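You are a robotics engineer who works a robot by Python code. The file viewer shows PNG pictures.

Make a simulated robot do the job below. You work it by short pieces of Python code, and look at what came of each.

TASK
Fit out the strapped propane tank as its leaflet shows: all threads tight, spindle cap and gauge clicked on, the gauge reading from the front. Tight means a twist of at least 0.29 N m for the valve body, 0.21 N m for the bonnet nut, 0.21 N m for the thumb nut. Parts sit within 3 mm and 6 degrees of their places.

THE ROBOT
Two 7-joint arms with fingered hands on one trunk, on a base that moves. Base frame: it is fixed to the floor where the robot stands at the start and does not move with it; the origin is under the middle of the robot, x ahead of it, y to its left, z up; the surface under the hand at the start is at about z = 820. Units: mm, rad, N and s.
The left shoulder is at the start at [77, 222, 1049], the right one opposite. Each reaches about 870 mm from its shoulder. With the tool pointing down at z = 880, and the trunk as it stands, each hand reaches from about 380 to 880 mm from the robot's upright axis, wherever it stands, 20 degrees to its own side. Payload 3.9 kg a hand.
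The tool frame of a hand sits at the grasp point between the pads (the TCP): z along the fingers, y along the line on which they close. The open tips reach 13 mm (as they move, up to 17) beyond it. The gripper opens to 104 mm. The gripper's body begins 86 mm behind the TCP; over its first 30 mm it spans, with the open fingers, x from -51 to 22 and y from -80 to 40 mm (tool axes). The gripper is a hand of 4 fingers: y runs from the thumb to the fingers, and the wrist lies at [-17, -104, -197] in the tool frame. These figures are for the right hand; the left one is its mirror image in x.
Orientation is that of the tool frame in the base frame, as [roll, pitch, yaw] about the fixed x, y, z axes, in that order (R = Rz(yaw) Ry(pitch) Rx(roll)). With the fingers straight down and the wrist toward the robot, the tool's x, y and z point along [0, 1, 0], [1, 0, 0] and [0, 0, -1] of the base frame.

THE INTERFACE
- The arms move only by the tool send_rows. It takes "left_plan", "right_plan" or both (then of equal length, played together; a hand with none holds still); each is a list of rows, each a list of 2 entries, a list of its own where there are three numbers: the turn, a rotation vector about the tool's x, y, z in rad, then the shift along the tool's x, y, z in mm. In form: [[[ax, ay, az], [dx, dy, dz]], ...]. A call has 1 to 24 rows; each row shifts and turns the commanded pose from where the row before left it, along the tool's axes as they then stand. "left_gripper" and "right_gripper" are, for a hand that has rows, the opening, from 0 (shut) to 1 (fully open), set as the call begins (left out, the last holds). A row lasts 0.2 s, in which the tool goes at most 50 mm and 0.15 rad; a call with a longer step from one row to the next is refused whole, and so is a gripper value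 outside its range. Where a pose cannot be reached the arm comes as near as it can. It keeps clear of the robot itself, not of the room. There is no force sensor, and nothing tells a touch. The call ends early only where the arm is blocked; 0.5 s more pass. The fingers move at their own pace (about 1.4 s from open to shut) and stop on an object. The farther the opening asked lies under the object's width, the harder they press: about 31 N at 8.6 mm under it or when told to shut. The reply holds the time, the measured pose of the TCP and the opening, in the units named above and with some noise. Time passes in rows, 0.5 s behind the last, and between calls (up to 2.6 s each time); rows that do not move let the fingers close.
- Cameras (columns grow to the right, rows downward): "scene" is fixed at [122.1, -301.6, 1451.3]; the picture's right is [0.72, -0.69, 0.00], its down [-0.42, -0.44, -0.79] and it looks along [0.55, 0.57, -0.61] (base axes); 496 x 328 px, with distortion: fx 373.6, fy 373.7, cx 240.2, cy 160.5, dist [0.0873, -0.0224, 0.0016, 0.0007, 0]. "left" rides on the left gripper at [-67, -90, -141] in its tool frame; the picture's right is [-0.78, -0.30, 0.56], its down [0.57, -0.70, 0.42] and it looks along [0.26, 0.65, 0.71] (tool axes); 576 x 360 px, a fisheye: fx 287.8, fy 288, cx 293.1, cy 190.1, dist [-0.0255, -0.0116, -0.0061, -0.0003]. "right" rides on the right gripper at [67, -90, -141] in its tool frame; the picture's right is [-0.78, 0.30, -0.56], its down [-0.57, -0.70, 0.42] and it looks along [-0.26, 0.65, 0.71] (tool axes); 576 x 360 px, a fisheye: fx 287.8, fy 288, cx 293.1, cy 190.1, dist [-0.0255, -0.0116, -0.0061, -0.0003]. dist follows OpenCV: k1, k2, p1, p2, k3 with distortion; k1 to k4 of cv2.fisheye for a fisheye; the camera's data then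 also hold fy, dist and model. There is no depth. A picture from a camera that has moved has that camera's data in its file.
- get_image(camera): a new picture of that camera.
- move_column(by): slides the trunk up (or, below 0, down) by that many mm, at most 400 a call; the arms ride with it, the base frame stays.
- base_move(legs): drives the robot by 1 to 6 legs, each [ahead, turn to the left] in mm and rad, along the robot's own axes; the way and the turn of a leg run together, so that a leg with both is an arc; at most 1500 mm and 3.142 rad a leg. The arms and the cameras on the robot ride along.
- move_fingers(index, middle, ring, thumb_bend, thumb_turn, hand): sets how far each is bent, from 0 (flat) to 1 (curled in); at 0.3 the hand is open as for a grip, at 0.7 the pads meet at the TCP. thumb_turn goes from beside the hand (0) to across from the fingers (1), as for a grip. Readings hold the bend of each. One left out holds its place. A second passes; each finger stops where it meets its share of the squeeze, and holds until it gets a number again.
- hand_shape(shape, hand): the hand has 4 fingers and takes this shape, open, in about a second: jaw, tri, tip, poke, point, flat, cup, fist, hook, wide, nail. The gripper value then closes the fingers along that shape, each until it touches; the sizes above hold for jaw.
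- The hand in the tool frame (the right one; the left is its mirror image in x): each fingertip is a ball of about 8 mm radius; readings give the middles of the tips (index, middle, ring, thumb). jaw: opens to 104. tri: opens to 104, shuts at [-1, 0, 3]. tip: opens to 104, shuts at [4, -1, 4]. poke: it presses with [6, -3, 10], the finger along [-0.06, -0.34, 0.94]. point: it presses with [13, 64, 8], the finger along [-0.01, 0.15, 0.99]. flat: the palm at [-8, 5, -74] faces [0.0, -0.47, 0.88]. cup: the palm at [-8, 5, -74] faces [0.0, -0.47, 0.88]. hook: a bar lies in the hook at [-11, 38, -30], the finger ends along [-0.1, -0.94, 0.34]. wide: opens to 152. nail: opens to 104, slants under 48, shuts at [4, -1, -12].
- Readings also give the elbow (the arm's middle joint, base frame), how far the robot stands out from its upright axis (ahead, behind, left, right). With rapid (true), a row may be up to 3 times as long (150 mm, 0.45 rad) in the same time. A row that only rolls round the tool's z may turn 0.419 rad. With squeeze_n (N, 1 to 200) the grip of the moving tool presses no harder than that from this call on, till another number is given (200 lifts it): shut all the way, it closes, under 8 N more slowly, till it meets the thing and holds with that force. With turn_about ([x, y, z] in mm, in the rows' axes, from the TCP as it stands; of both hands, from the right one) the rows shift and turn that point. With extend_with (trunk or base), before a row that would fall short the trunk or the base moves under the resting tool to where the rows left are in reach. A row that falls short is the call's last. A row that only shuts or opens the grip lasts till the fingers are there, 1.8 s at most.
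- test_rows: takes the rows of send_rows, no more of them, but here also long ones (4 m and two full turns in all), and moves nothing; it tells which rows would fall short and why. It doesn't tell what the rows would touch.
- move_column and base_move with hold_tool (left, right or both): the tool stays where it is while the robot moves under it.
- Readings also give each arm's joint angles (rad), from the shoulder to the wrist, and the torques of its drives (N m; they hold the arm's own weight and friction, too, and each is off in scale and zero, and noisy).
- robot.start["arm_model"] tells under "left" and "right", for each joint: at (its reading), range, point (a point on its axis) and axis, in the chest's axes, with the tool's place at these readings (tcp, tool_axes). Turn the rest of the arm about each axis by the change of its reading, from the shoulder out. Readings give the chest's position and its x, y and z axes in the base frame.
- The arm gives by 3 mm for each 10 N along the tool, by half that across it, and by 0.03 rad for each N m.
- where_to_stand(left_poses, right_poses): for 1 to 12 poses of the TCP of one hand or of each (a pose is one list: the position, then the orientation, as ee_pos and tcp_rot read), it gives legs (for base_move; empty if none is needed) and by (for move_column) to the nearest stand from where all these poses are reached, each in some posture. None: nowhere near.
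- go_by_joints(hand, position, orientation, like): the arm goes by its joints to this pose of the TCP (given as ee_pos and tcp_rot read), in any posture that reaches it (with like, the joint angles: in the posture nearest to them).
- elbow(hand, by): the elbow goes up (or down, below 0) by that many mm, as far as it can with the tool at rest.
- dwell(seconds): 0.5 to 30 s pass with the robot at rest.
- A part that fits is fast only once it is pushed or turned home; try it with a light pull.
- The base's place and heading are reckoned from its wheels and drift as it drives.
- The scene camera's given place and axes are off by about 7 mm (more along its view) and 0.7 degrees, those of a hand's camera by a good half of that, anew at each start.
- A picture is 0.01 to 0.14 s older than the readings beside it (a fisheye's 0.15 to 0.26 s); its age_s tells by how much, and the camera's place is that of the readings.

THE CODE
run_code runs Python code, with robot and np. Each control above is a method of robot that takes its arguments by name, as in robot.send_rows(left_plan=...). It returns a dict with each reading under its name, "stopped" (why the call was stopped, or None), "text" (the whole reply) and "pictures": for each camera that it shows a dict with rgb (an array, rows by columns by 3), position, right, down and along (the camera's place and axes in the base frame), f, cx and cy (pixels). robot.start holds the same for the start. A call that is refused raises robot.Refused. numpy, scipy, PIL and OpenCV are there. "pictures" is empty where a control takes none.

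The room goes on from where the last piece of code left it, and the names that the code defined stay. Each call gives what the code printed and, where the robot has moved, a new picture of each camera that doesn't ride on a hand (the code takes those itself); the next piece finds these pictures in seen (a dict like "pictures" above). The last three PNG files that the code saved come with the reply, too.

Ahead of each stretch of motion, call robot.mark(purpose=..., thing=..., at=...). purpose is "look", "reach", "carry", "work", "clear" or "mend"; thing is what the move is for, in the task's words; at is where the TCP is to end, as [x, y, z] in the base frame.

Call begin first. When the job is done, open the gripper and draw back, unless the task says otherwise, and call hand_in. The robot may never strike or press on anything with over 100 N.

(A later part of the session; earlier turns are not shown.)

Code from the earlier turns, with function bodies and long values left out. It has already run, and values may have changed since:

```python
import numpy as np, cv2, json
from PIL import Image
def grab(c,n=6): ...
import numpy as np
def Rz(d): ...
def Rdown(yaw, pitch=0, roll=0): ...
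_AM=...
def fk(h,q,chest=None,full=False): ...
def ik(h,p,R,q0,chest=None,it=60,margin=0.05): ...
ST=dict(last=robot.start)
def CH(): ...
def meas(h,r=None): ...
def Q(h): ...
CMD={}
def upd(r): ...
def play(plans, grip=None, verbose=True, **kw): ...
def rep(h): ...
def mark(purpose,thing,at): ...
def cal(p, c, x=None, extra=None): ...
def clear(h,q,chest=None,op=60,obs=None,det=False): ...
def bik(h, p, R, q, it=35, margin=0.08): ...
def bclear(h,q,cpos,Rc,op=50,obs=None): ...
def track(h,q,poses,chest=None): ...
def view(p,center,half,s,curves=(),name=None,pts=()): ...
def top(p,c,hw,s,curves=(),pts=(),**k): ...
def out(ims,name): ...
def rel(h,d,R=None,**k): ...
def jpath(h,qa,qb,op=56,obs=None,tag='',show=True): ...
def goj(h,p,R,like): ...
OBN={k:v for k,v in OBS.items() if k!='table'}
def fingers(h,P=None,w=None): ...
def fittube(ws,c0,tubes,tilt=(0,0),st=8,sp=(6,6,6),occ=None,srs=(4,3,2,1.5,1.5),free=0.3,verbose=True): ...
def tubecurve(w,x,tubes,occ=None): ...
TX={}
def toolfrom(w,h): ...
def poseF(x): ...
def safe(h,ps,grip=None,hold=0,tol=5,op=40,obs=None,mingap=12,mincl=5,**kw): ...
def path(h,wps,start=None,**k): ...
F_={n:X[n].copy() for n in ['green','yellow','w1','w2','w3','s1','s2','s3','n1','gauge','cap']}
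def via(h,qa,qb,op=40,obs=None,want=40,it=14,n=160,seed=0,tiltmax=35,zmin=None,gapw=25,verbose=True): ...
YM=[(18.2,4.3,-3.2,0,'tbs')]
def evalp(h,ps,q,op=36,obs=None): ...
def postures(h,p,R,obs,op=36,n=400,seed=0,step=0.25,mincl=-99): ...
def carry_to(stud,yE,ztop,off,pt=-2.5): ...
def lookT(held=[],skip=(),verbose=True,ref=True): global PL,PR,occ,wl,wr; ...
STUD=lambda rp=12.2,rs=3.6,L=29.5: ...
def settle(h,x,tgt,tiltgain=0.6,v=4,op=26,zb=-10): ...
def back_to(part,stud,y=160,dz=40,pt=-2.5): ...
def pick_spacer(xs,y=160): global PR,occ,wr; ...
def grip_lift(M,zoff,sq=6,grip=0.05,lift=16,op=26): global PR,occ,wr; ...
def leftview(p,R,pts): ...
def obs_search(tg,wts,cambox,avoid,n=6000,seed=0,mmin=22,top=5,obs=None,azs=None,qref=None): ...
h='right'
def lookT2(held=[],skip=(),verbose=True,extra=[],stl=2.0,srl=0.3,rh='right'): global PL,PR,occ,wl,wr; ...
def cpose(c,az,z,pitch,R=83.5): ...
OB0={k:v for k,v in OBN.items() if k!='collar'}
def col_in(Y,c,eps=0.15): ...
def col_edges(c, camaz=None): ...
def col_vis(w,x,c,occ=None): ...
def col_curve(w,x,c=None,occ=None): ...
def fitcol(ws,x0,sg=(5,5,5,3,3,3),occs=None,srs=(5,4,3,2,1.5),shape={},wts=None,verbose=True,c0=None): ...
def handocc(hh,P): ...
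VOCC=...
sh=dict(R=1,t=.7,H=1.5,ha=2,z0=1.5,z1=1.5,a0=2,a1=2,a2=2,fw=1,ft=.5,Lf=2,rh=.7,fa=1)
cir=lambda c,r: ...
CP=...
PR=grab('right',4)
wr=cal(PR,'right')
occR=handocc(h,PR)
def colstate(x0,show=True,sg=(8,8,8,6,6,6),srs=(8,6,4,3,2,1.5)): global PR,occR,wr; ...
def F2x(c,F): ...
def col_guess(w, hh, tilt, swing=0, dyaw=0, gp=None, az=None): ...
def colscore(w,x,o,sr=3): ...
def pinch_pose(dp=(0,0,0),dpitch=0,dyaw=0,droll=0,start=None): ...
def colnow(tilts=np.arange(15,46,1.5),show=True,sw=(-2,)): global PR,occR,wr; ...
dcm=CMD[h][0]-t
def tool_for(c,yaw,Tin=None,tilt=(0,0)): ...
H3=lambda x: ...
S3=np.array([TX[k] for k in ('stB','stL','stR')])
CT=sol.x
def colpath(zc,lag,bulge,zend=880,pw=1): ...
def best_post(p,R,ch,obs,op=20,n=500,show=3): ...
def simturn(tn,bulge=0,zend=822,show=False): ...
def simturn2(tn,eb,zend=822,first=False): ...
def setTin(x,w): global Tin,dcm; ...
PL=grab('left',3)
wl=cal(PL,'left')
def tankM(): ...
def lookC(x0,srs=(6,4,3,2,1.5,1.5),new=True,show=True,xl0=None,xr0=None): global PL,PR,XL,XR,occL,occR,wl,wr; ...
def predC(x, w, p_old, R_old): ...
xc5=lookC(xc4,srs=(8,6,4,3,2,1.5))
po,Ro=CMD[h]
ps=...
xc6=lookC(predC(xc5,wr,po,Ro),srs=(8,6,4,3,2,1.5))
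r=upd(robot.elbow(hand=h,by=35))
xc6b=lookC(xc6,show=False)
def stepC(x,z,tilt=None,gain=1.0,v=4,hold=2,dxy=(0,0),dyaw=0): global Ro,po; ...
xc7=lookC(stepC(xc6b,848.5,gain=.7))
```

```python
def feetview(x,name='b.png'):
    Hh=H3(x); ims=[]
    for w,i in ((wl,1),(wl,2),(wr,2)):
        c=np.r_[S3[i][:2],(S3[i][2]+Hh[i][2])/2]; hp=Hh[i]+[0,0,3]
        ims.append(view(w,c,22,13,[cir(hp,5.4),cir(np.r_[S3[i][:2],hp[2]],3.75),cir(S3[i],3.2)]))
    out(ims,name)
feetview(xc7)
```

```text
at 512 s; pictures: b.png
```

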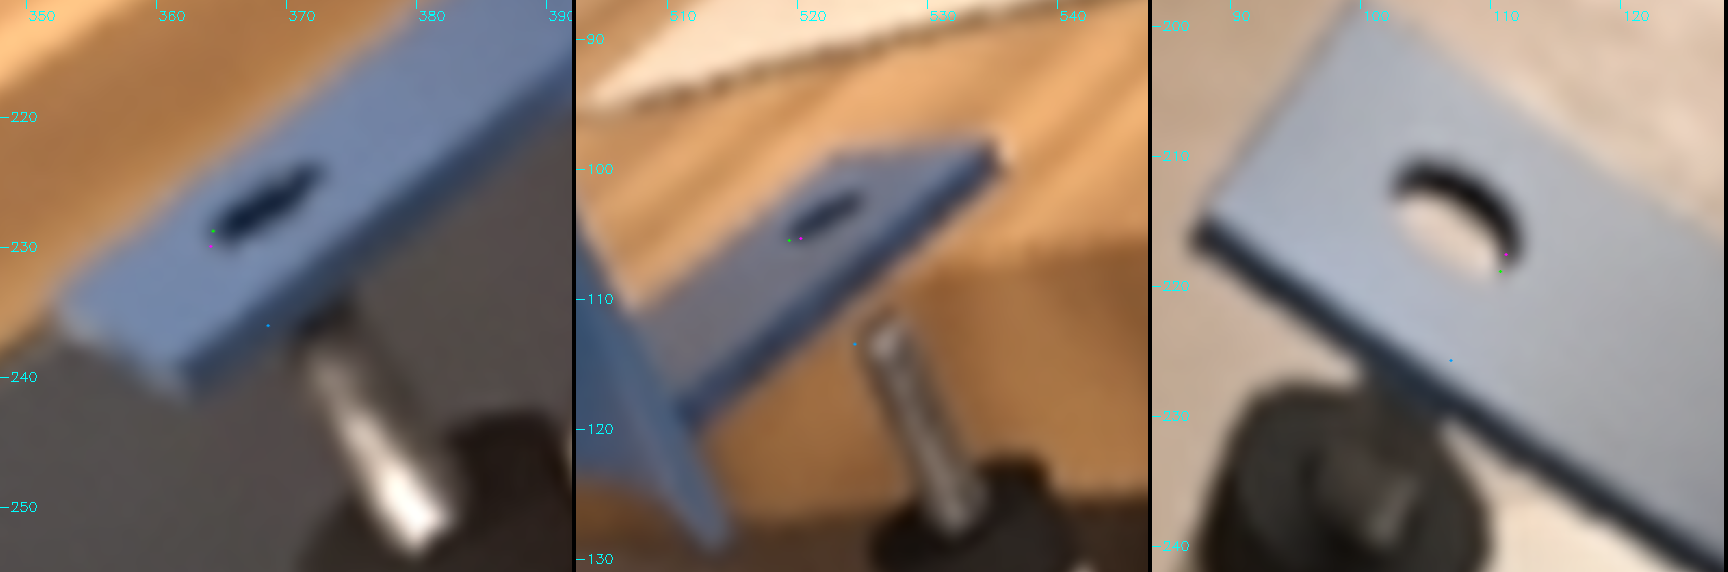

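```python
def cir(c,r):
    t=np.linspace(0,6.283,40); return np.array(c)+np.c_[r*np.cos(t),r*np.sin(t),0*t]
oh=(np.vstack([occL[0],occR[0],VOCC[0]]),np.r_[occL[1],occR[1],VOCC[1]])
xa,ca=fitcol([wl,wr],xc7,sg=(3,3,3,1,1,1),occs=[oh,oh],shape={**sh,'Lh':.3},srs=(2,1.5,1.5))
xb,_=fitcol([wl],xc7,sg=(5,5,5,2,2,2),occs=[oh],srs=(2,1.5,1.5)); print((H3(xb)-S3).round(1).tolist(),(H3(xa)-S3).round(1).tolist())
feetview(xc7)
```

```text
collar [603.83 613.43 848.04  -0.25   0.92   1.42] {'R': 85.69, 't': 3.09, 'H': 124.67, 'ha': 129.62, 'z0': 59.62, 'z1': 100.06, 'a0': 29.63, 'a1': 51.53, 'a2': 106.9, 'fw': 15.45, 'ft': 3.57, 'Lf': 143.27, 'rh': 5.2, 'fa': 99.63, 'Lh': 128.18} ['587/659', '289/362']
collar [603.69 613.78 848.53  -0.14   0.8    1.63] {} ['533/666']
[[1.3, -2.2, 6.8], [1.7, -1.8, 5.1], [0.6, -1.0, 8.6]] [[1.4, -3.0, 6.5], [2.3, -2.0, 4.3], [0.3, -1.3, 8.3]]
at 512 s; pictures: b.png
```

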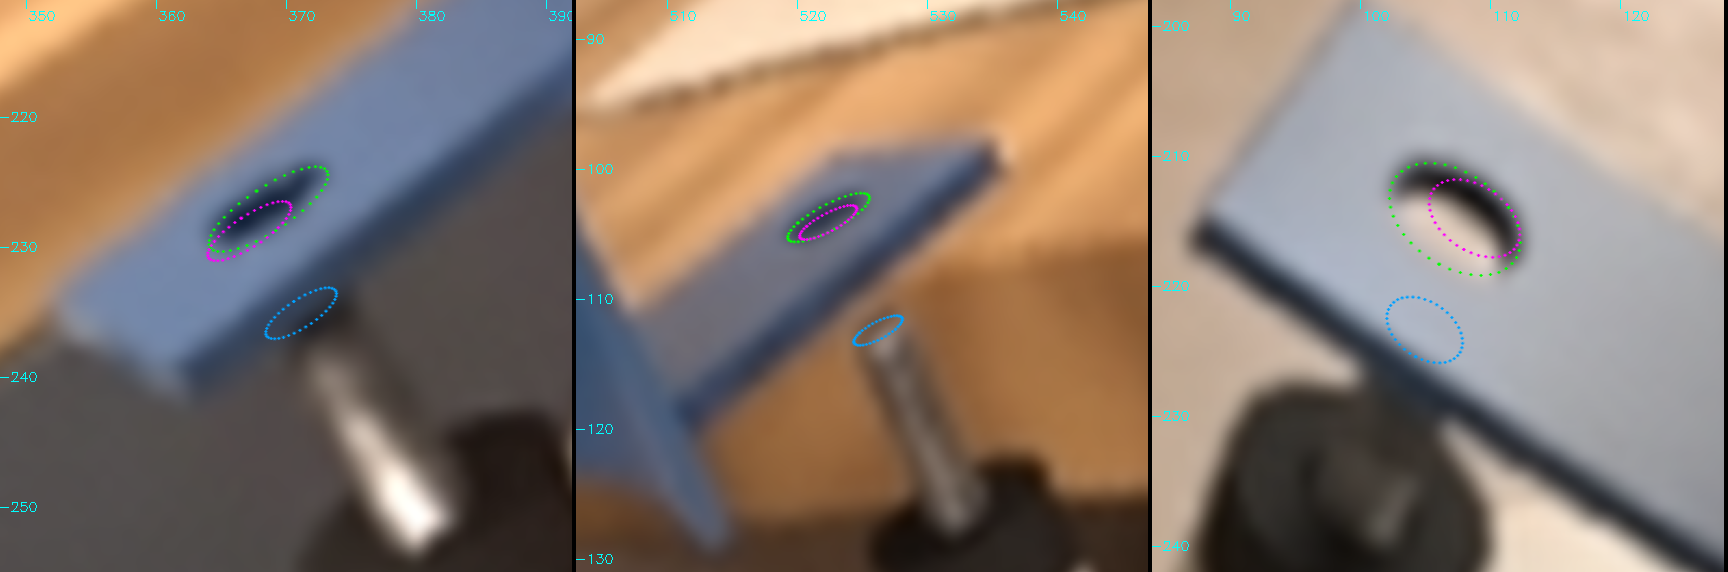

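```python
CP.update(t=3.0,H=124.5,z0=59.8,z1=99.9,a0=29.8,a1=51.7,a2=107.5,fw=15.6,ft=3.3,fa=99.9)
xc8=lookC(stepC(xc7,846.0,gain=.9,v=2),show=False); feetview(xc8)
```

```text
right t 513.6 pos [683.2 581.8 960.3] err [0.9 0.3 0.8] rot err [-0.   0.4  0.1] w 0.0 q [ 1.52  0.79 -2.31  1.08  0.45  1.43  0.76]
{'leaf': (43, 11), 'vbody': (69, 24), 'wheel': (53, 24), 'cap': (61, 24)}
XL [-0.04 -0.48 -0.05  1.55  3.32 -2.22] XR [-0.19 -0.62 -0.15  1.46 -0.13  6.56] ['549/637', '449/695', '306/366', '91/205']
collar [602.54 614.86 844.35  -0.54   1.03   1.73] rel [35.2  0.6  4.8] tips z [114.  111.8 105.9]
holes-studs (B,L,R) [[0.1, -0.8, 3.5], [0.7, -0.7, 0.2], [0.0, -0.0, 4.8]]
at 514 s; pictures: scene, b.png
```

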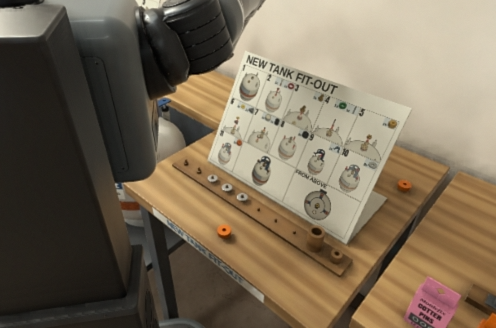

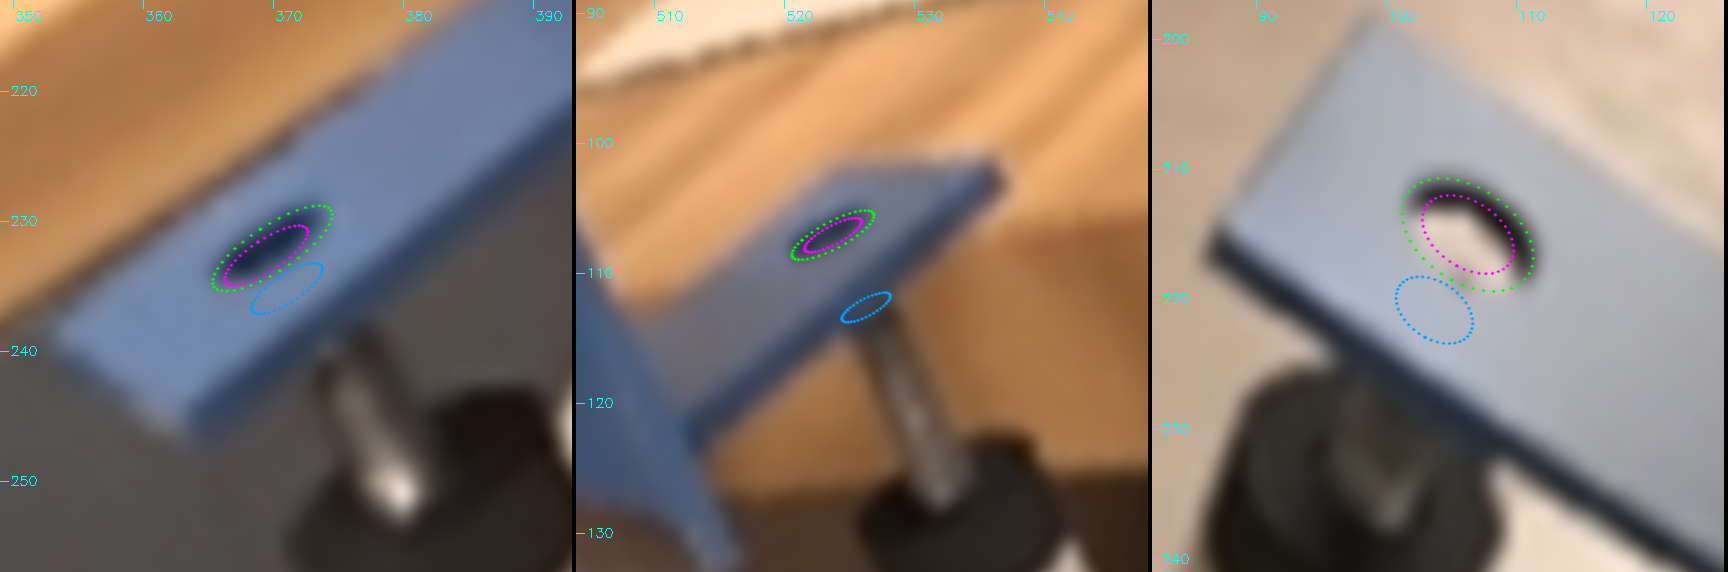

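```python
xc9=lookC(stepC(xc8,835.5,gain=.8,v=2.5),show=False); feetview(xc9)
```

```text
right t 515.1 pos [681.5 584.4 952.6] err [-0.9  2.4  2. ] rot err [-0.   0.4 -0.1] w 0.0 q [ 1.43  0.8  -2.18  1.03  0.34  1.42  0.81]
{'leaf': (26, 11), 'vbody': (62, 24), 'wheel': (47, 24), 'cap': (59, 24)}
XL [ 0.04 -0.51 -0.15  2.71  4.08 -1.82] XR [-0.23 -0.6  -0.2   1.59  0.24  4.64] ['565/642', '384/650', '306/370', '74/169']
collar [603.21 615.51 835.76  -0.48   1.14   1.62] rel [35.2  0.7  4.9] tips z [113.8 111.7 105.8]
holes-studs (B,L,R) [[0.8, -0.5, -5.2], [1.6, 0.0, -8.6], [0.4, 0.7, -3.6]]
at 515 s; pictures: scene, b.png
```

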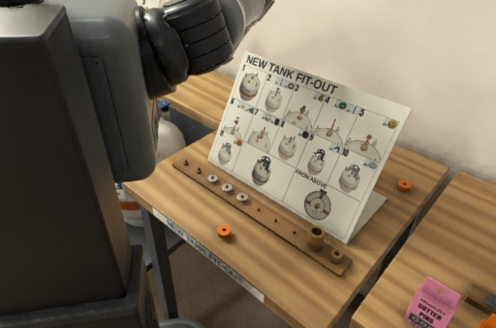

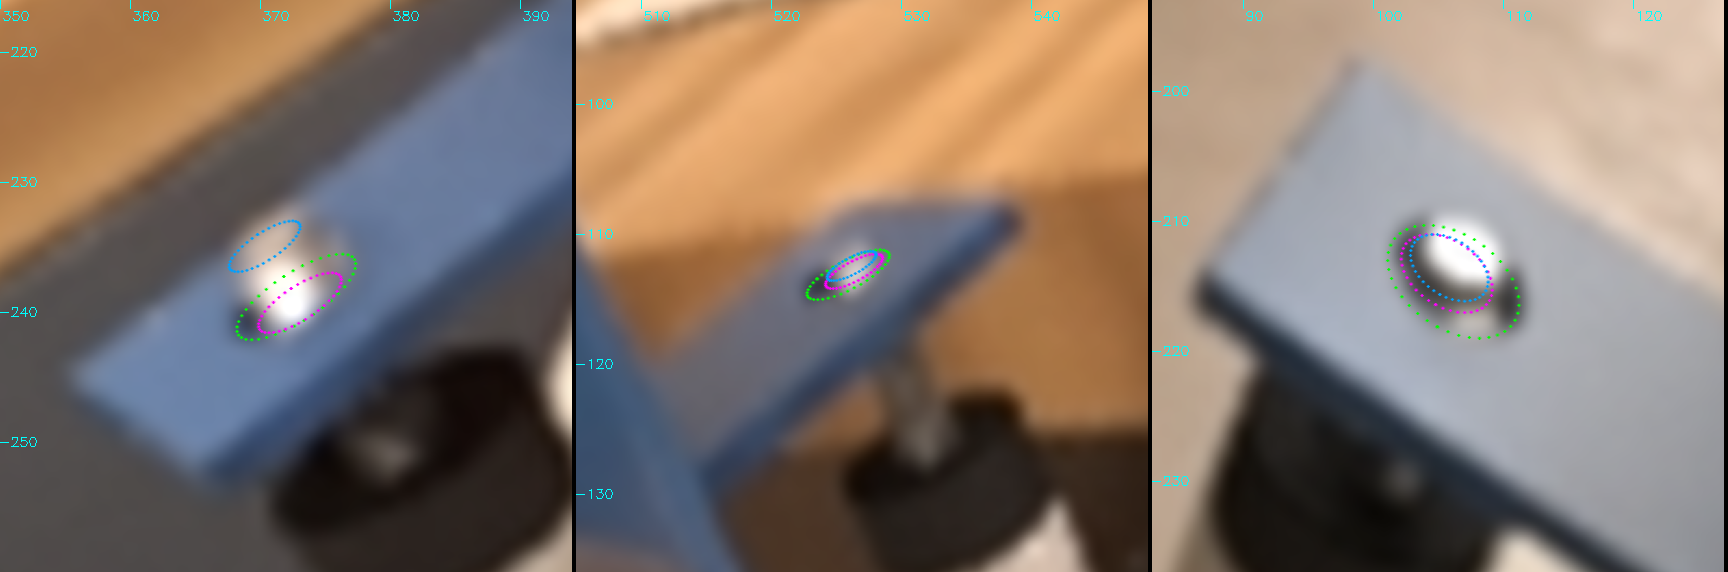

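```python
ps=path(h,[pinch_pose((-0.3,-0.8,-14.0),-5)],v=4,w=0.03); print(len(ps),evalp(h,ps,Q(h),op=10,obs=OB0))
r=play({h:ps+[ps[-1]]}); print(clear(h,Q(h),None,10,OB0,True))
xc10=lookC(np.r_[CT[:2],822.5,0,0.2,CT[2]],show=True); feetview(xc10)
```

```text
5 {'e': np.float64(0.00037079515704226926), 'lim': np.float64(0.3644389033710955), 'cl': np.float64(27.26720216516368), 'dq': np.float64(0.019976227022272752), 'q4': np.float64(1.0432738814044011), 'q': array([ 1.45948219,  0.81203498, -2.2011911 ,  1.07746024,  0.28782277,  1.33685076,  0.81414241]), 'n': 5, 'gap': np.float64(217.7083293864172)}
right t 516.7 pos [682.1 581.2 939.7] err [ 0.2 -0.1  2.8] rot err [0.3 0.6 0.4] w 0.0 q [ 1.43  0.82 -2.15  1.06  0.24  1.36  0.84]
{'leaf': (27, 11), 'vbody': (53, 24), 'wheel': (40, 24), 'cap': (56, 24)}
XL [-0.12 -0.55 -0.07  2.33  3.   -1.73] XR [-0.06 -0.73 -0.04  2.24  0.9   5.78] ['566/649', '331/545', '320/363', '124/201']
collar [603.47 616.38 823.21  -0.75   0.25   1.92] rel [30.6 -0.2  5. ] tips z [112.3 111.4 105.9]
holes-studs (B,L,R) [[1.0, 1.1, -17.1], [1.2, 0.8, -19.3], [1.4, 1.4, -18.2]]
at 517 s; pictures: scene, b.png
```

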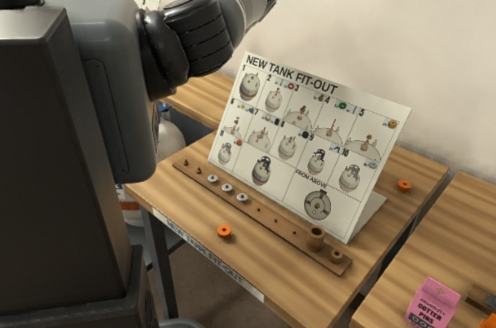

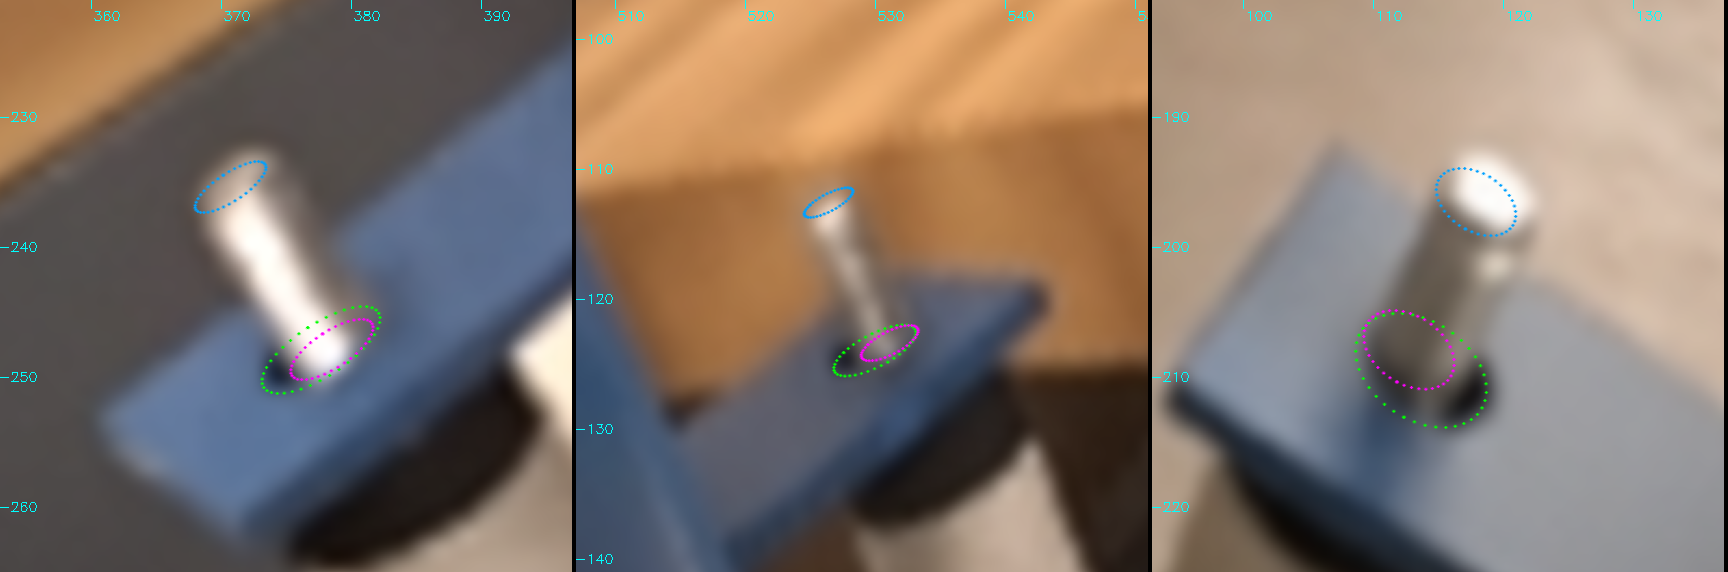

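```python
OBN['collar']=(np.array([603.,615.5,884.7]),None,np.array([85.7,82.6,62.4,-127.9,131.7]))
OBN['shelf']=(np.array([1000.,560,800]),np.eye(3),np.array([90,260,20.])) if False else OBN['collar']; del OBN['shelf']
b=np.array(ST['last']['robot x, y, heading']); print(b,CH()[0])
def feas(hh,p,hd,zch,yaws,op=36,n=24,pitch=0,seed=0,obs=None):
    rng=np.random.default_rng(seed); m_=_AM[hh]; Rc=Rz(hd); cp=np.r_[b[:2]+[-2,1.5],zch]; Y=np.repeat(yaws,n)
    q0=rng.uniform(m_['rng'][:,0],m_['rng'][:,1],(len(Y),7))*[.6,.7,.8,1,1,1,1]+[.4,.3,0,0,0,0,0]
    q,e=bik(hh,np.tile((np.array(p,float)-cp)@Rc,(len(Y),1)),np.array([Rc.T@Rdown(y,pitch) for y in Y]),q0)
    lim=np.minimum(q-m_['rng'][:,0],m_['rng'][:,1]-q); lim[:,3]=np.minimum(q[:,3]-.4,m_['rng'][3,1]-q[:,3])
    ok=(e<3e-3)&(lim.min(1)>.1)&(bclear(hh,q,cp,Rc,op,obs or OBN)>6)
    neg=(ok&(q[:,5]<0)).reshape(-1,n).any(1); pos=(ok&(q[:,5]>0)).reshape(-1,n).any(1)
    return ''.join('B' if a and c else '-' if a else '+' if c else '.' for a,c in zip(neg,pos))
yaws=np.arange(-180,180,15)
TG=[('right','w3',(591.6,134,842)),('right','w2',(590,184,842)),('right','stR',(584.3,488,832)),('right','stB',(730.5,619.6,832)),('right','n3',(889,-35,836)),('right','n2',(904,-112,836)),('left','w1',(590,234.6,842)),('left','n1',(493,93.7,836)),('left','stL',(576,741,832))]
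print(' '*22,''.join('|' if y%90==0 else ' ' for y in yaws),'(-180,-90,0,90)')
for hd in (52.1,38.3):
    for zch in (1306,1380,1440):
        for hh,nm,p in TG: print('%4.0f %d %-5s %-4s  '%(hd,zch,hh,nm),feas(hh,p,hd,zch,yaws))
        print()
```

```text
[260.5   195.9     0.908] [ 257.5  197.7 1227.1]
                       |     |     |     |      (-180,-90,0,90)
  52 1306 right w3     ---.+++++BBB-------B+BBB
  52 1306 right w2     ---.BB++++BBB------BBBB-
  52 1306 right stR    ..........+BBB..........
  52 1306 right stB    ................B.BB....
  52 1306 right n3     B+++++++........BBB-BBB+
  52 1306 right n2     .BB+++++......BBBBBB....
  52 1306 left  w1     ....BB+BBBBBB++.........
  52 1306 left  n1     .....++.................
  52 1306 left  stL    ...........BBBBB........

  52 1380 right w3     ---.BBBBBBBB-BBBBBBBBBB-
  52 1380 right w2     ---.BBBBBBBBBBBBBBBBBBB-
  52 1380 right stR    ..........BBBB..........
  52 1380 right stB    ................B.BB....
  52 1380 right n3     ++BB++++........-B---...
  52 1380 right n2     ..-BB+++......BBBB......
  52 1380 left  w1     .....-+BBBBB++..........
  52 1380 left  n1     .....+++................
  52 1380 left  stL    ...........BBBBB........

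  52 1440 right w3     B-B.BBBBBBBB-BBBBBBBBBBB
  52 1440 right w2     B--.BBBBBBBBBBBBBBBBBBBB
  52 1440 right stR    ..........BBBB..........
  52 1440 right stB    ................B.B.....
  52 1440 right n3     ...BB+++........--......
  52 1440 right n2     ....B+++......BB........
  52 1440 left  w1     .......BBBB-.-..........
  52 1440 left  n1     .......++...............
  52 1440 left  stL    .............-BB........

  38 1306 right w3     ---.BBBB++BB----BBBBBBB-
  38 1306 right w2     ---.B++B++++B--B-BBBBBB-
  38 1306 right stR    ..........BBBB..........
  38 1306 right stB    ................B.BB....
  38 1306 right n3     BB++++++........BBBB--BB
  38 1306 right n2     .+B+B+++......BBBBBB....
  38 1306 left  w1     .--BBBBBBBBBBBBB+-......
  38 1306 left  n1     ...BBB..................
  38 1306 left  stL    ...........BBBBB........

  38 1380 right w3     ---.BB+BB+BB--BBB-BBBBB-
  38 1380 right w2     ---.BBBBB+B+B---BBBBBBB-
  38 1380 right stR    ..........BBBB..........
  38 1380 right stB    ................B.-.....
  38 1380 right n3     ..-+++++........BBB--...
  38 1380 right n2     ...+B+++......BBBB......
  38 1380 left  w1     ...BBB+BBB--BBBB+.......
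  38 1380 left  n1     ...-BBBB................
  38 1380 left  stL    ...........BBBBB........

  38 1440 right w3     ---.BB+BBBBB-BBBBBBBBBB-
  38 1440 right w2     ---.BB+BB+BBBB-BBBBBBBB-
  38 1440 right stR    ..........BBBB..........
  38 1440 right stB    ........................
  38 1440 right n3     ...+-+++........--......
  38 1440 right n2     ....B+++......BB........
  38 1440 left  w1     ....-B+BBB--+-B-........
  38 1440 left  n1     ....-BBB+...............
  38 1440 left  stL    ...........BBBBB........
at 517 s; pictures: none, as the robot has not moved
```

```python
chn=CH(); DZ=120; chU=(chn[0]+[0,0,DZ],chn[1]); pt=-1.0
def sim(hh,ps,q,ch,op=32,obs=None,tag=''):
    m_=_AM[hh]; tr=track(hh,q,ps,ch); qs=np.array([a for a,e in tr]); cl=bclear(hh,qs,*ch,op,obs or OBN); lim=np.minimum(qs-m_['rng'][:,0],m_['rng'][:,1]-qs)
    print(tag,'n %d e %.3f lim %.2f(j%d) cl %d@%d dq %.2f q4min %.2f q6min %.2f'%(len(ps),max(e for a,e in tr),lim.min(),lim.min(0).argmin()+1,cl.min(),cl.argmin(),np.abs(np.diff(np.vstack([q,qs]),axis=0)).max(),qs[:,3].min(),np.abs(qs[:,5]).min()),qs[-1].round(2),{k:v for k,v in clear(hh,qs[cl.argmin()],ch,op,obs or OBN,True).items() if v[0]<25})
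    return qs[-1]
A=np.array
st_=(CMD[h][0]+[0,0,DZ-2],CMD[h][1]); W3=A([591.6,134,0]); W2=A([590,184.3,0]); SR=np.r_[TX['stR'][:2],0]; SB=np.r_[TX['stB'][:2],0]; Z=lambda z:A([0,0,z])
for yp in (120,90,60,30,0):
    p1=path(h,[(A([640,440,1020.]),Rdown(158+(yp-158)*.4,10)),(A([590,230,915.]),Rdown(158+(yp-158)*.85,0)),(W3+Z(872),Rdown(yp,pt)),(W3+Z(841),Rdown(yp,pt))],start=st_,v=45,rad=1.2)
    q1=sim(h,p1,Q(h),chU,tag='%d to w3'%yp)
    p2=path(h,[(W3+Z(872),None),(A([585,250,885.]),Rdown(yp*.7,pt)),(A([578,420,885.]),Rdown(-10,pt)),(SR+Z(865),Rdown(-10,pt)),(SR+Z(837),Rdown(-10,pt))],start=p1[-1],v=45,rad=1.2)
    q2=sim(h,p2,q1,chU,tag='    to stR')
print(leftview(CMD['left'][0]+[0,0,DZ],CMD['left'][1],[TX['stR'],TX['stL']]))
```

```text
120 to w3 n 14 e 0.001 lim 0.10(j3) cl 32@13 dq 1.03 q4min 1.23 q6min 0.01 [-0.64  1.63 -0.82  2.19  0.41  0.1  -0.13] {}
    to stR n 22 e 0.001 lim 0.03(j2) cl -108@17 dq 0.21 q4min 1.41 q6min 0.00 [-0.21 -0.36 -0.47  1.41 -1.05 -1.41  1.63] {}
90 to w3 n 15 e 0.034 lim 0.03(j1) cl 32@14 dq 0.76 q4min 1.21 q6min 0.01 [-1.1   1.12 -0.3   2.03 -0.73  0.1   1.06] {}
    to stR n 18 e 0.034 lim 0.03(j1) cl 1@14 dq 0.54 q4min 1.50 q6min 0.00 [ 0.04  0.06 -0.84  1.5  -0.52 -1.71  1.91] {}
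60 to w3 n 17 e 0.001 lim 0.13(j4) cl 22@16 dq 0.52 q4min 1.20 q6min 0.03 [-0.59  1.55 -1.02  2.08 -1.22 -0.64  2.33] {'leaf': (24, 24), 'leafbase': (23, 24)}
    to stR n 14 e 0.001 lim 0.14(j6) cl 15@5 dq 0.22 q4min 1.53 q6min 0.67 [ 0.13  0.15 -0.94  1.53 -0.38 -1.76  2.01] {}
30 to w3 n 20 e 0.001 lim 0.04(j4) cl 18@19 dq 0.35 q4min 1.19 q6min 0.08 [-0.38  1.46 -1.33  2.17 -0.86 -1.07  2.41] {'leaf': (20, 24), 'leafbase': (19, 24)}
    to stR n 11 e 0.000 lim 0.08(j6) cl 7@4 dq 0.19 q4min 1.58 q6min 1.09 [ 0.25  0.28 -1.09  1.58 -0.17 -1.82  2.16] {}
0 to w3 n 24 e 0.030 lim 0.03(j3) cl 20@23 dq 0.71 q4min 1.18 q6min 0.06 [ 0.49  1.3  -2.24  2.27 -0.37 -1.55  2.97] {'leaf': (22, 20), 'leafbase': (21, 20)}
    to stR n 11 e 0.000 lim 0.05(j7) cl 17@4 dq 0.16 q4min 1.73 q6min 1.57 [ 0.81  0.51 -1.65  1.73  0.51 -1.74  2.7 ] {}
(array([[554.58368682, 194.46459443],
       [420.03260212, 316.25392847]]), array([10.41631318, 31.74607153]))
at 517 s; pictures: none, as the robot has not moved
```

```python
def posts(hh,p,R,ch,op=32,n=300,seed=0,sg=None,step=0.25,mincl=15,obs=None):
    rng=np.random.default_rng(seed); m_=_AM[hh]
    q0=rng.uniform(m_['rng'][:,0],m_['rng'][:,1],(n,7))*[.6,.7,.8,1,1,1,1]+[.4,.3,0,0,0,0,0]
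    q,e=bik(hh,np.tile((np.array(p)-ch[0])@ch[1],(n,1)),np.tile(ch[1].T@R,(n,1,1)),q0); lim=np.minimum(q-m_['rng'][:,0],m_['rng'][:,1]-q).min(1); q=q[(e<3e-3)&(lim>.12)]
    if sg: q=q[np.sign(q[:,5])==sg]
    if not len(q): return []
    cl=bclear(hh,q,*ch,op,obs or OBN); D={}
    for a,c in zip(q,cl):
        k=(int(np.sign(a[5])),int(round(a[2]/step)),int(round(a[0]/1.)))
        if c>mincl and k not in D: D[k]=a
    return [D[k] for k in sorted(D)]
def simq(hh,ps,q,ch,op=32,obs=None):
    m_=_AM[hh]; tr=track(hh,q,ps,ch); qs=np.array([a for a,e in tr]); cl=bclear(hh,qs,*ch,op,obs or OBN); lim=np.minimum(qs-m_['rng'][:,0],m_['rng'][:,1]-qs)
    return dict(e=max(e for a,e in tr),lim=lim.min(),cl=cl.min(),dq=np.abs(np.diff(np.vstack([q,qs]),axis=0)).max(),q4=qs[:,3].min(),q6=np.abs(qs[:,5]).min(),q=qs[-1],n=len(ps))
fs=lambda d:'n %d e %.3f lim %.2f cl %d dq %.2f q4 %.2f q6 %.2f %s'%(d['n'],d['e'],d['lim'],d['cl'],d['dq'],d['q4'],d['q6'],d['q'].round(2))
good=lambda d:d['e']<3e-3 and d['lim']>.1 and d['cl']>10 and d['dq']<.35
for yp in (150,120,90,60,30):
    for q in posts(h,W3+Z(841),Rdown(yp,pt),chU,sg=-1,step=.35):
        p2=path(h,[(W3+Z(872),None),(A([580,250,885.]),Rdown(yp*.7,pt)),(A([574,420,885.]),Rdown(0,pt)),(SR+Z(865),Rdown(-10,pt)),(SR+Z(837),Rdown(-10,pt))],start=(W3+Z(841),Rdown(yp,pt)),v=45,rad=1.2)
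        d=simq(h,p2,q,chU)
        if good(d): print(yp,q.round(2),fs(d))
```

```text
90 [ 0.8   1.59 -2.42  1.99 -1.6  -0.63  2.58] n 16 e 0.001 lim 0.13 cl 21 dq 0.25 q4 1.71 q6 0.58 [ 0.73  0.5  -1.57  1.71  0.43 -1.77  2.64]
90 [ 0.48  1.67 -2.03  2.   -1.68 -0.52  2.59] n 16 e 0.001 lim 0.12 cl 21 dq 0.28 q4 1.67 q6 0.49 [ 0.56  0.46 -1.41  1.67  0.25 -1.82  2.49]
90 [ 0.53  1.66 -2.09  2.   -1.67 -0.54  2.59] n 16 e 0.001 lim 0.13 cl 21 dq 0.28 q4 1.68 q6 0.50 [ 0.59  0.47 -1.44  1.68  0.28 -1.81  2.51]
90 [ 0.09  1.69 -1.59  2.01 -1.74 -0.43  2.62] n 16 e 0.001 lim 0.11 cl 21 dq 0.30 q4 1.61 q6 0.43 [ 0.35  0.35 -1.2   1.61 -0.02 -1.83  2.27]
90 [-0.13  1.69 -1.33  2.01 -1.78 -0.38  2.64] n 16 e 0.001 lim 0.13 cl 21 dq 0.32 q4 1.58 q6 0.39 [ 0.24  0.26 -1.07  1.58 -0.19 -1.81  2.14]
60 [ 0.53  1.55 -2.28  2.08 -1.16 -0.94  2.52] n 13 e 0.001 lim 0.14 cl 21 dq 0.20 q4 1.70 q6 0.92 [ 0.67  0.49 -1.52  1.7   0.37 -1.79  2.59]
60 [ 0.23  1.6  -1.93  2.09 -1.18 -0.85  2.47] n 13 e 0.001 lim 0.11 cl 21 dq 0.20 q4 1.66 q6 0.84 [ 0.5   0.43 -1.35  1.66  0.18 -1.83  2.43]
60 [-0.02  1.62 -1.65  2.09 -1.2  -0.79  2.43] n 13 e 0.001 lim 0.11 cl 21 dq 0.20 q4 1.62 q6 0.79 [ 0.37  0.36 -1.21  1.62  0.   -1.83  2.29]
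60 [-0.23  1.61 -1.42  2.09 -1.2  -0.74  2.4 ] n 13 e 0.001 lim 0.13 cl 18 dq 0.20 q4 1.59 q6 0.75 [ 0.27  0.29 -1.1   1.59 -0.15 -1.82  2.17]
60 [-0.56  1.56 -1.05  2.08 -1.22 -0.65  2.34] n 13 e 0.001 lim 0.17 cl 12 dq 0.21 q4 1.54 q6 0.68 [ 0.13  0.16 -0.95  1.54 -0.37 -1.77  2.01]
30 [ 0.61  1.37 -2.44  2.18 -0.74 -1.33  2.74] n 11 e 0.000 lim 0.10 cl 21 dq 0.20 q4 1.72 q6 1.33 [ 0.79  0.51 -1.64  1.72  0.5  -1.75  2.69]
30 [ 0.21  1.48 -1.99  2.18 -0.81 -1.22  2.59] n 11 e 0.000 lim 0.12 cl 15 dq 0.18 q4 1.67 q6 1.22 [ 0.56  0.45 -1.41  1.67  0.24 -1.82  2.48]
at 517 s; pictures: none, as the robot has not moved
```

```python
ps=path(h,[pinch_pose((-0.7,-0.7,-2.5),-2)],v=2,w=0.03)
r=play({h:ps+[ps[-1]]}); print(clear(h,Q(h),None,10,OB0,True))
mark('clear','collar',CMD[h][0]+[0,0,120])
rel(h,[0,0,0],grip=0.30,verbose=False); print(ST['last'][h+'_fingertips'])
xc11=lookC(np.r_[CT[:2]+.5,822.5,0,0,CT[2]],show=True); feetview(xc11)
```

```text
right t 517.6 pos [681.7 580.4 937.5] err [ 0.6 -0.2  3. ] rot err [0.4 0.7 0.2] w 0.0 q [ 1.45  0.83 -2.15  1.09  0.22  1.32  0.84]
{'leaf': (30, 11), 'vbody': (51, 24), 'wheel': (38, 24), 'cap': (55, 24)}
[[8.7, 22.3, 3.8], [-11.1, 24.2, 4.7], [-30.0, -6.9, -54.0], [0.1, -23.7, 3.0]]
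XL [-0.22 -0.56 -0.26  1.87  3.03 -1.31] XR [ 0.17 -0.74  0.    1.52  1.95  6.78] ['577/653', '305/542', '315/357', '111/194']
collar [602.44 616.38 822.67  -0.22   0.25   1.67] rel [27.8 -0.1  5. ] tips z [116.9 117.4  96.3]
holes-studs (B,L,R) [[0.0, 0.5, -18.8], [0.7, 0.9, -19.6], [-0.2, 1.5, -18.5]]
at 520 s; pictures: scene, b.png
```

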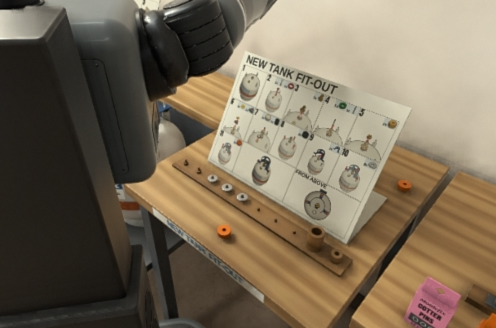

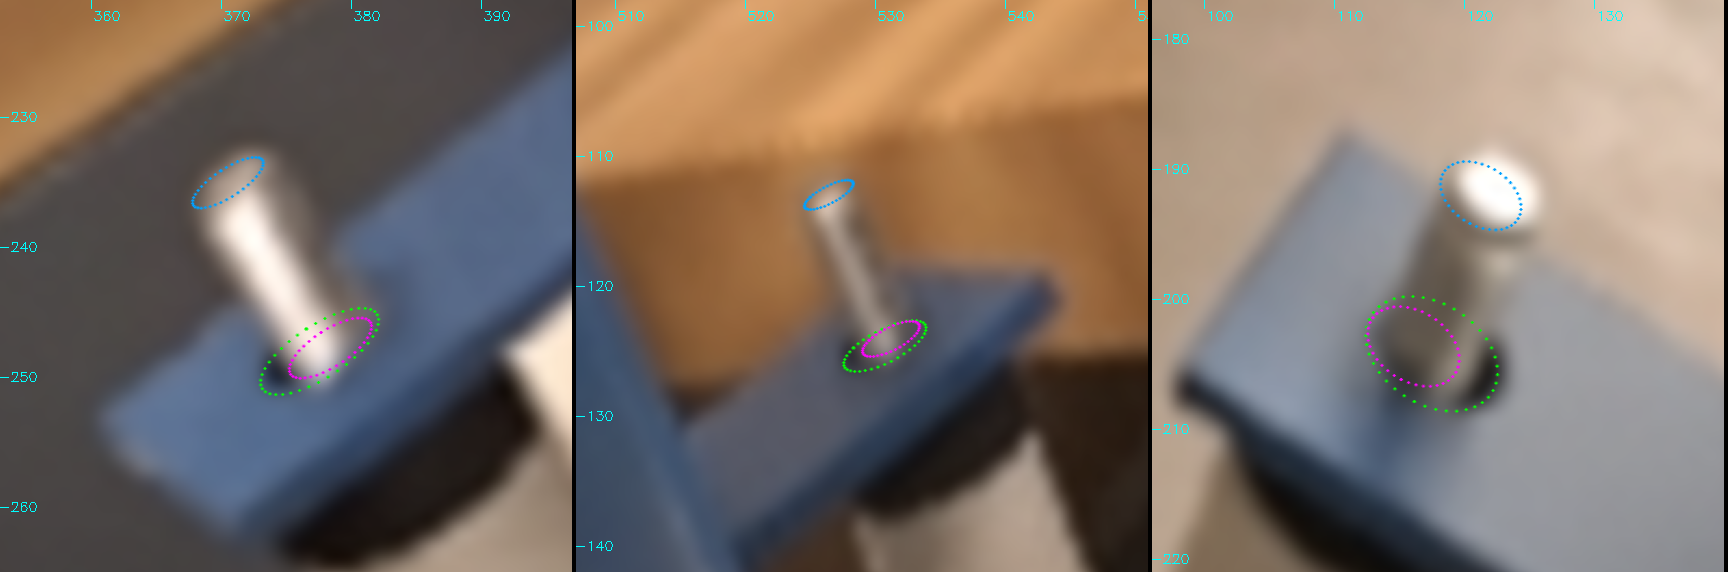

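```python
XC=xc11.copy(); print('drift seen by left',(wl['position']-cal(PL,'left')['position']).round(1),'right',(wr['position']-cal(PR,'right')['position']).round(1))
cl_=meas('left'); r=upd(robot.move_column(by=120,hold_tool='left')); CMD[h]=(CMD[h][0]+[0,0,120],CMD[h][1]); rep(h); rep('left'); print(CH()[0],r['stopped'])
qT=ik(h,W3+Z(882),Rdown(60,pt),A([0.53,1.55,-2.28,2.08,-1.16,-0.94,2.52]))[0]; print(qT)
jpath(h,Q(h),qT,32,OBN,'direct')
qm=via(h,Q(h),qT,op=32,want=35,tiltmax=40,zmin=880)
```

```text
drift seen by left [-1.6 -0.  -3.4] right [-3.7  5.6 -2.6]
right t 521.9 pos [ 681.5  580.1 1055.7] err [ 0.4 -0.5  1.2] rot err [0.1 0.3 0.1] w 32.5 q [ 1.44  0.83 -2.14  1.08  0.22  1.31  0.85]
left t 521.9 pos [477.5 784.6 904.2] err [ 0.9 -3.2 -0.6] rot err [-0.1 -0.1 -0.2] w 35.6 q [ 0.28  0.29  0.17  1.14  1.69 -1.22 -1.57]
[ 257.   197.7 1348.9] None
[ 0.57259142  1.70814344 -2.31039343  2.20943162 -1.21305445 -0.88453467  2.49138674]
direct clear -54 at 15 {'leaf': (-55, 18), 'leafbase': (-13, 33), 'gus2': (-41, 18)} dev 150 sink 96 tilt 27
cost 838 qm [ 1.57  1.55 -2.24  2.12 -1.23  0.45  2.15] p [641. 348. 990.]
  a clear 35 at 23 {'leaf': (36, 32)} dev 44 sink 13 tilt 27
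  b clear 40 at 24 {'leaf': (40, 30), 'leafbase': (50, 24)} dev 45 sink 2 tilt 12
  gap 253.0
at 522 s; pictures: scene
```

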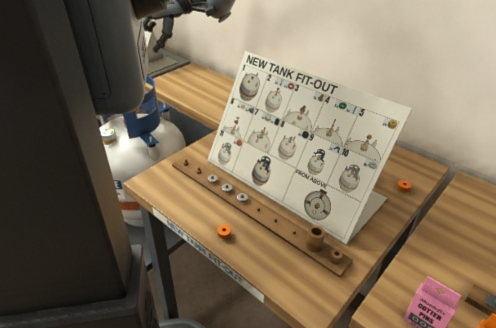

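```python
mark('reach','washer',W3+Z(840))
pm,Rm=fk(h,qm); goj(h,pm,Rm,qm)
cl,dev=jpath(h,Q(h),qT,32,OBN,'b'); assert cl>20
goj(h,W3+Z(882),Rdown(60,pt),qT)
robot.get_image(camera='right'); PR=grab('right',4); wr=cal(PR,'right'); occ=fingers(h,PR)
out([top(wr,A([591.6,150,837.]),60,8,[cir(W3+Z(837.5),12.5),cir(W2+Z(837.5),12.5)],tick=10,gain=.8)],'b.png')
Image.fromarray(cv2.resize(PR['rgb'],None,fx=2,fy=2,interpolation=cv2.INTER_CUBIC)).save('c.png')
```

```text
right t 524.3 pos [641.  348.5 990.3] err [-0.5  1.   0.6] rot err [-0.  -0.  -0.2] w 32.5 q [ 1.54  1.56 -2.2   2.13 -1.25  0.46  2.17]
{'leaf': (54, 32)}
b clear 40 at 24 {'leaf': (41, 30), 'leafbase': (50, 24)} dev 46 sink 2 tilt 12
right t 526.7 pos [591.6 134.6 881.8] err [ 0.   0.6 -0.2] rot err [-0.1 -0.1  0.1] w 32.5 q [ 0.56  1.72 -2.3   2.22 -1.22 -0.87  2.49]
{'leaf': (38, 24), 'leafbase': (49, 24)}
at 527 s; pictures: scene, b.png, c.png
```

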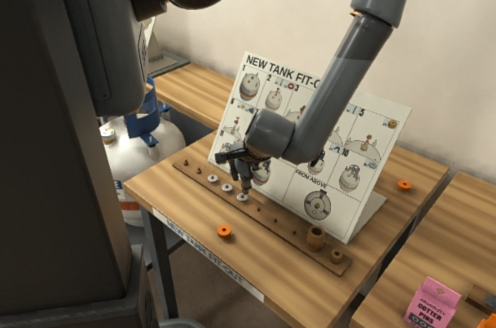

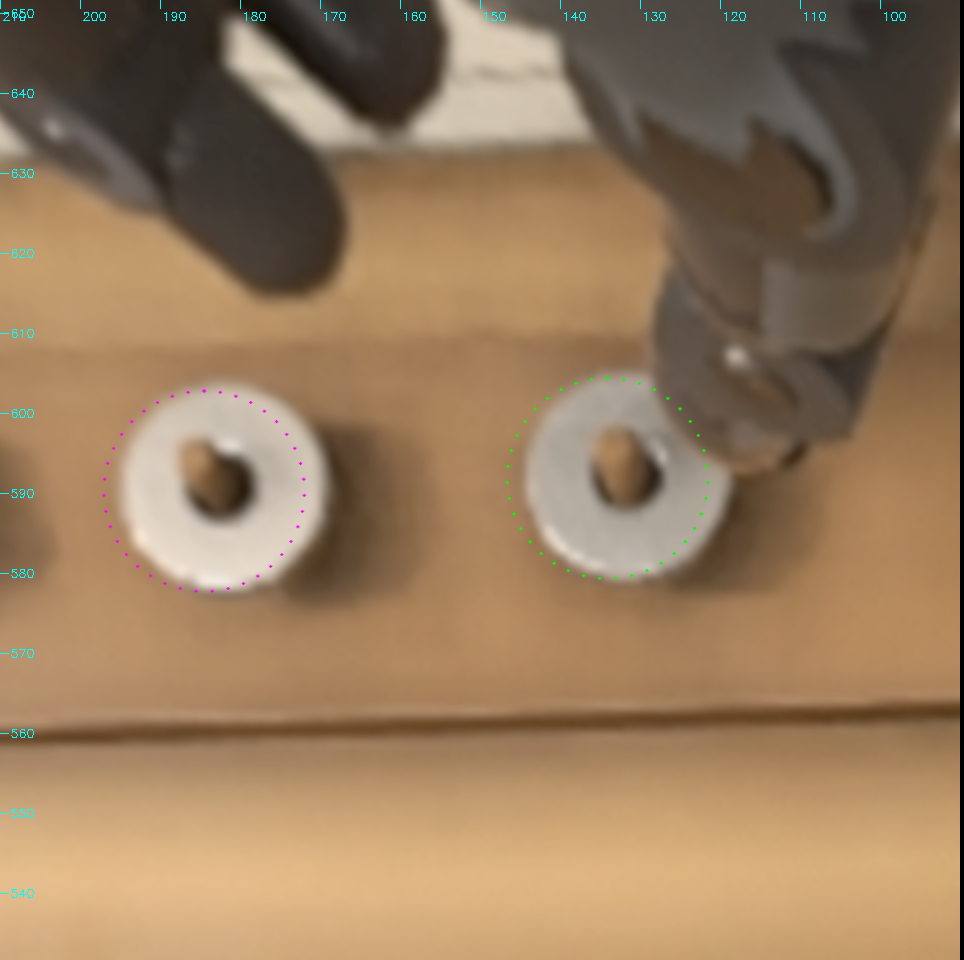

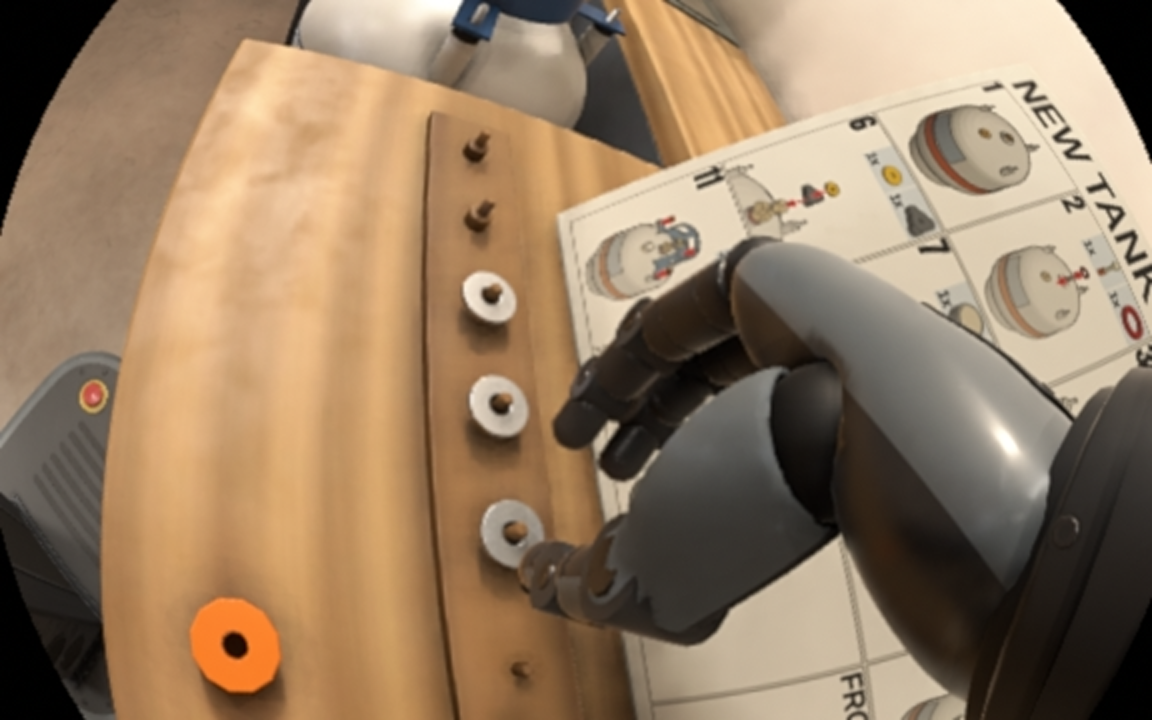

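```python
print(YM)
WM=[(12.7,4.4,-2,0,'tb')]
ws=[]
for k in ('w1','w2','w3'):
    x=fittube([wr],np.r_[F_[k][:2]+[0.5,-2.5],837.4],WM,st=.3,sp=(3,3,.05),occ=occ,free=1); ws.append(x)
print([np.linalg.norm(ws[i][:2]-ws[i+1][:2]).round(2) for i in (0,1)],[np.linalg.norm(F_[a][:2]-F_[c][:2]).round(2) for a,c in (('w1','w2'),('w2','w3'))])
out([top(wr,x[:3],20,14,[tubecurve(wr,x,[(12.7+x[5],4.4,-2,0,'tb')],occ)],tick=5,gain=.8) for x in ws],'b.png')
NM0=[(16,4.0,-14,0,'t')]; xn=fittube([wr],F_['n1']+[0,-2,0],NM0,st=.3,sp=(3,3,.05),occ=occ,free=1)
out([top(wr,xn[:3],25,14,[tubecurve(wr,xn,NM0)],tick=5,gain=.8)],'a.png')
```

```text
[(18.2, 4.3, -3.2, 0, 'tbs')]
fit c [589.13 232.45 837.4 ] tilt [-0.  0.] dR -0.17 inl ['74/100']
fit c [590.65 182.13 837.4 ] tilt [0. 0.] dR -0.08 inl ['77/100']
fit c [592.04 131.68 837.4 ] tilt [-0.  0.] dR -0.05 inl ['67/86']
[np.float64(50.34), np.float64(50.47)] [np.float64(50.29), np.float64(50.39)]
fit c [492.57  91.1  834.35] tilt [-0. -0.] dR 0.06 inl ['23/77']
at 527 s; pictures: b.png, a.png
```

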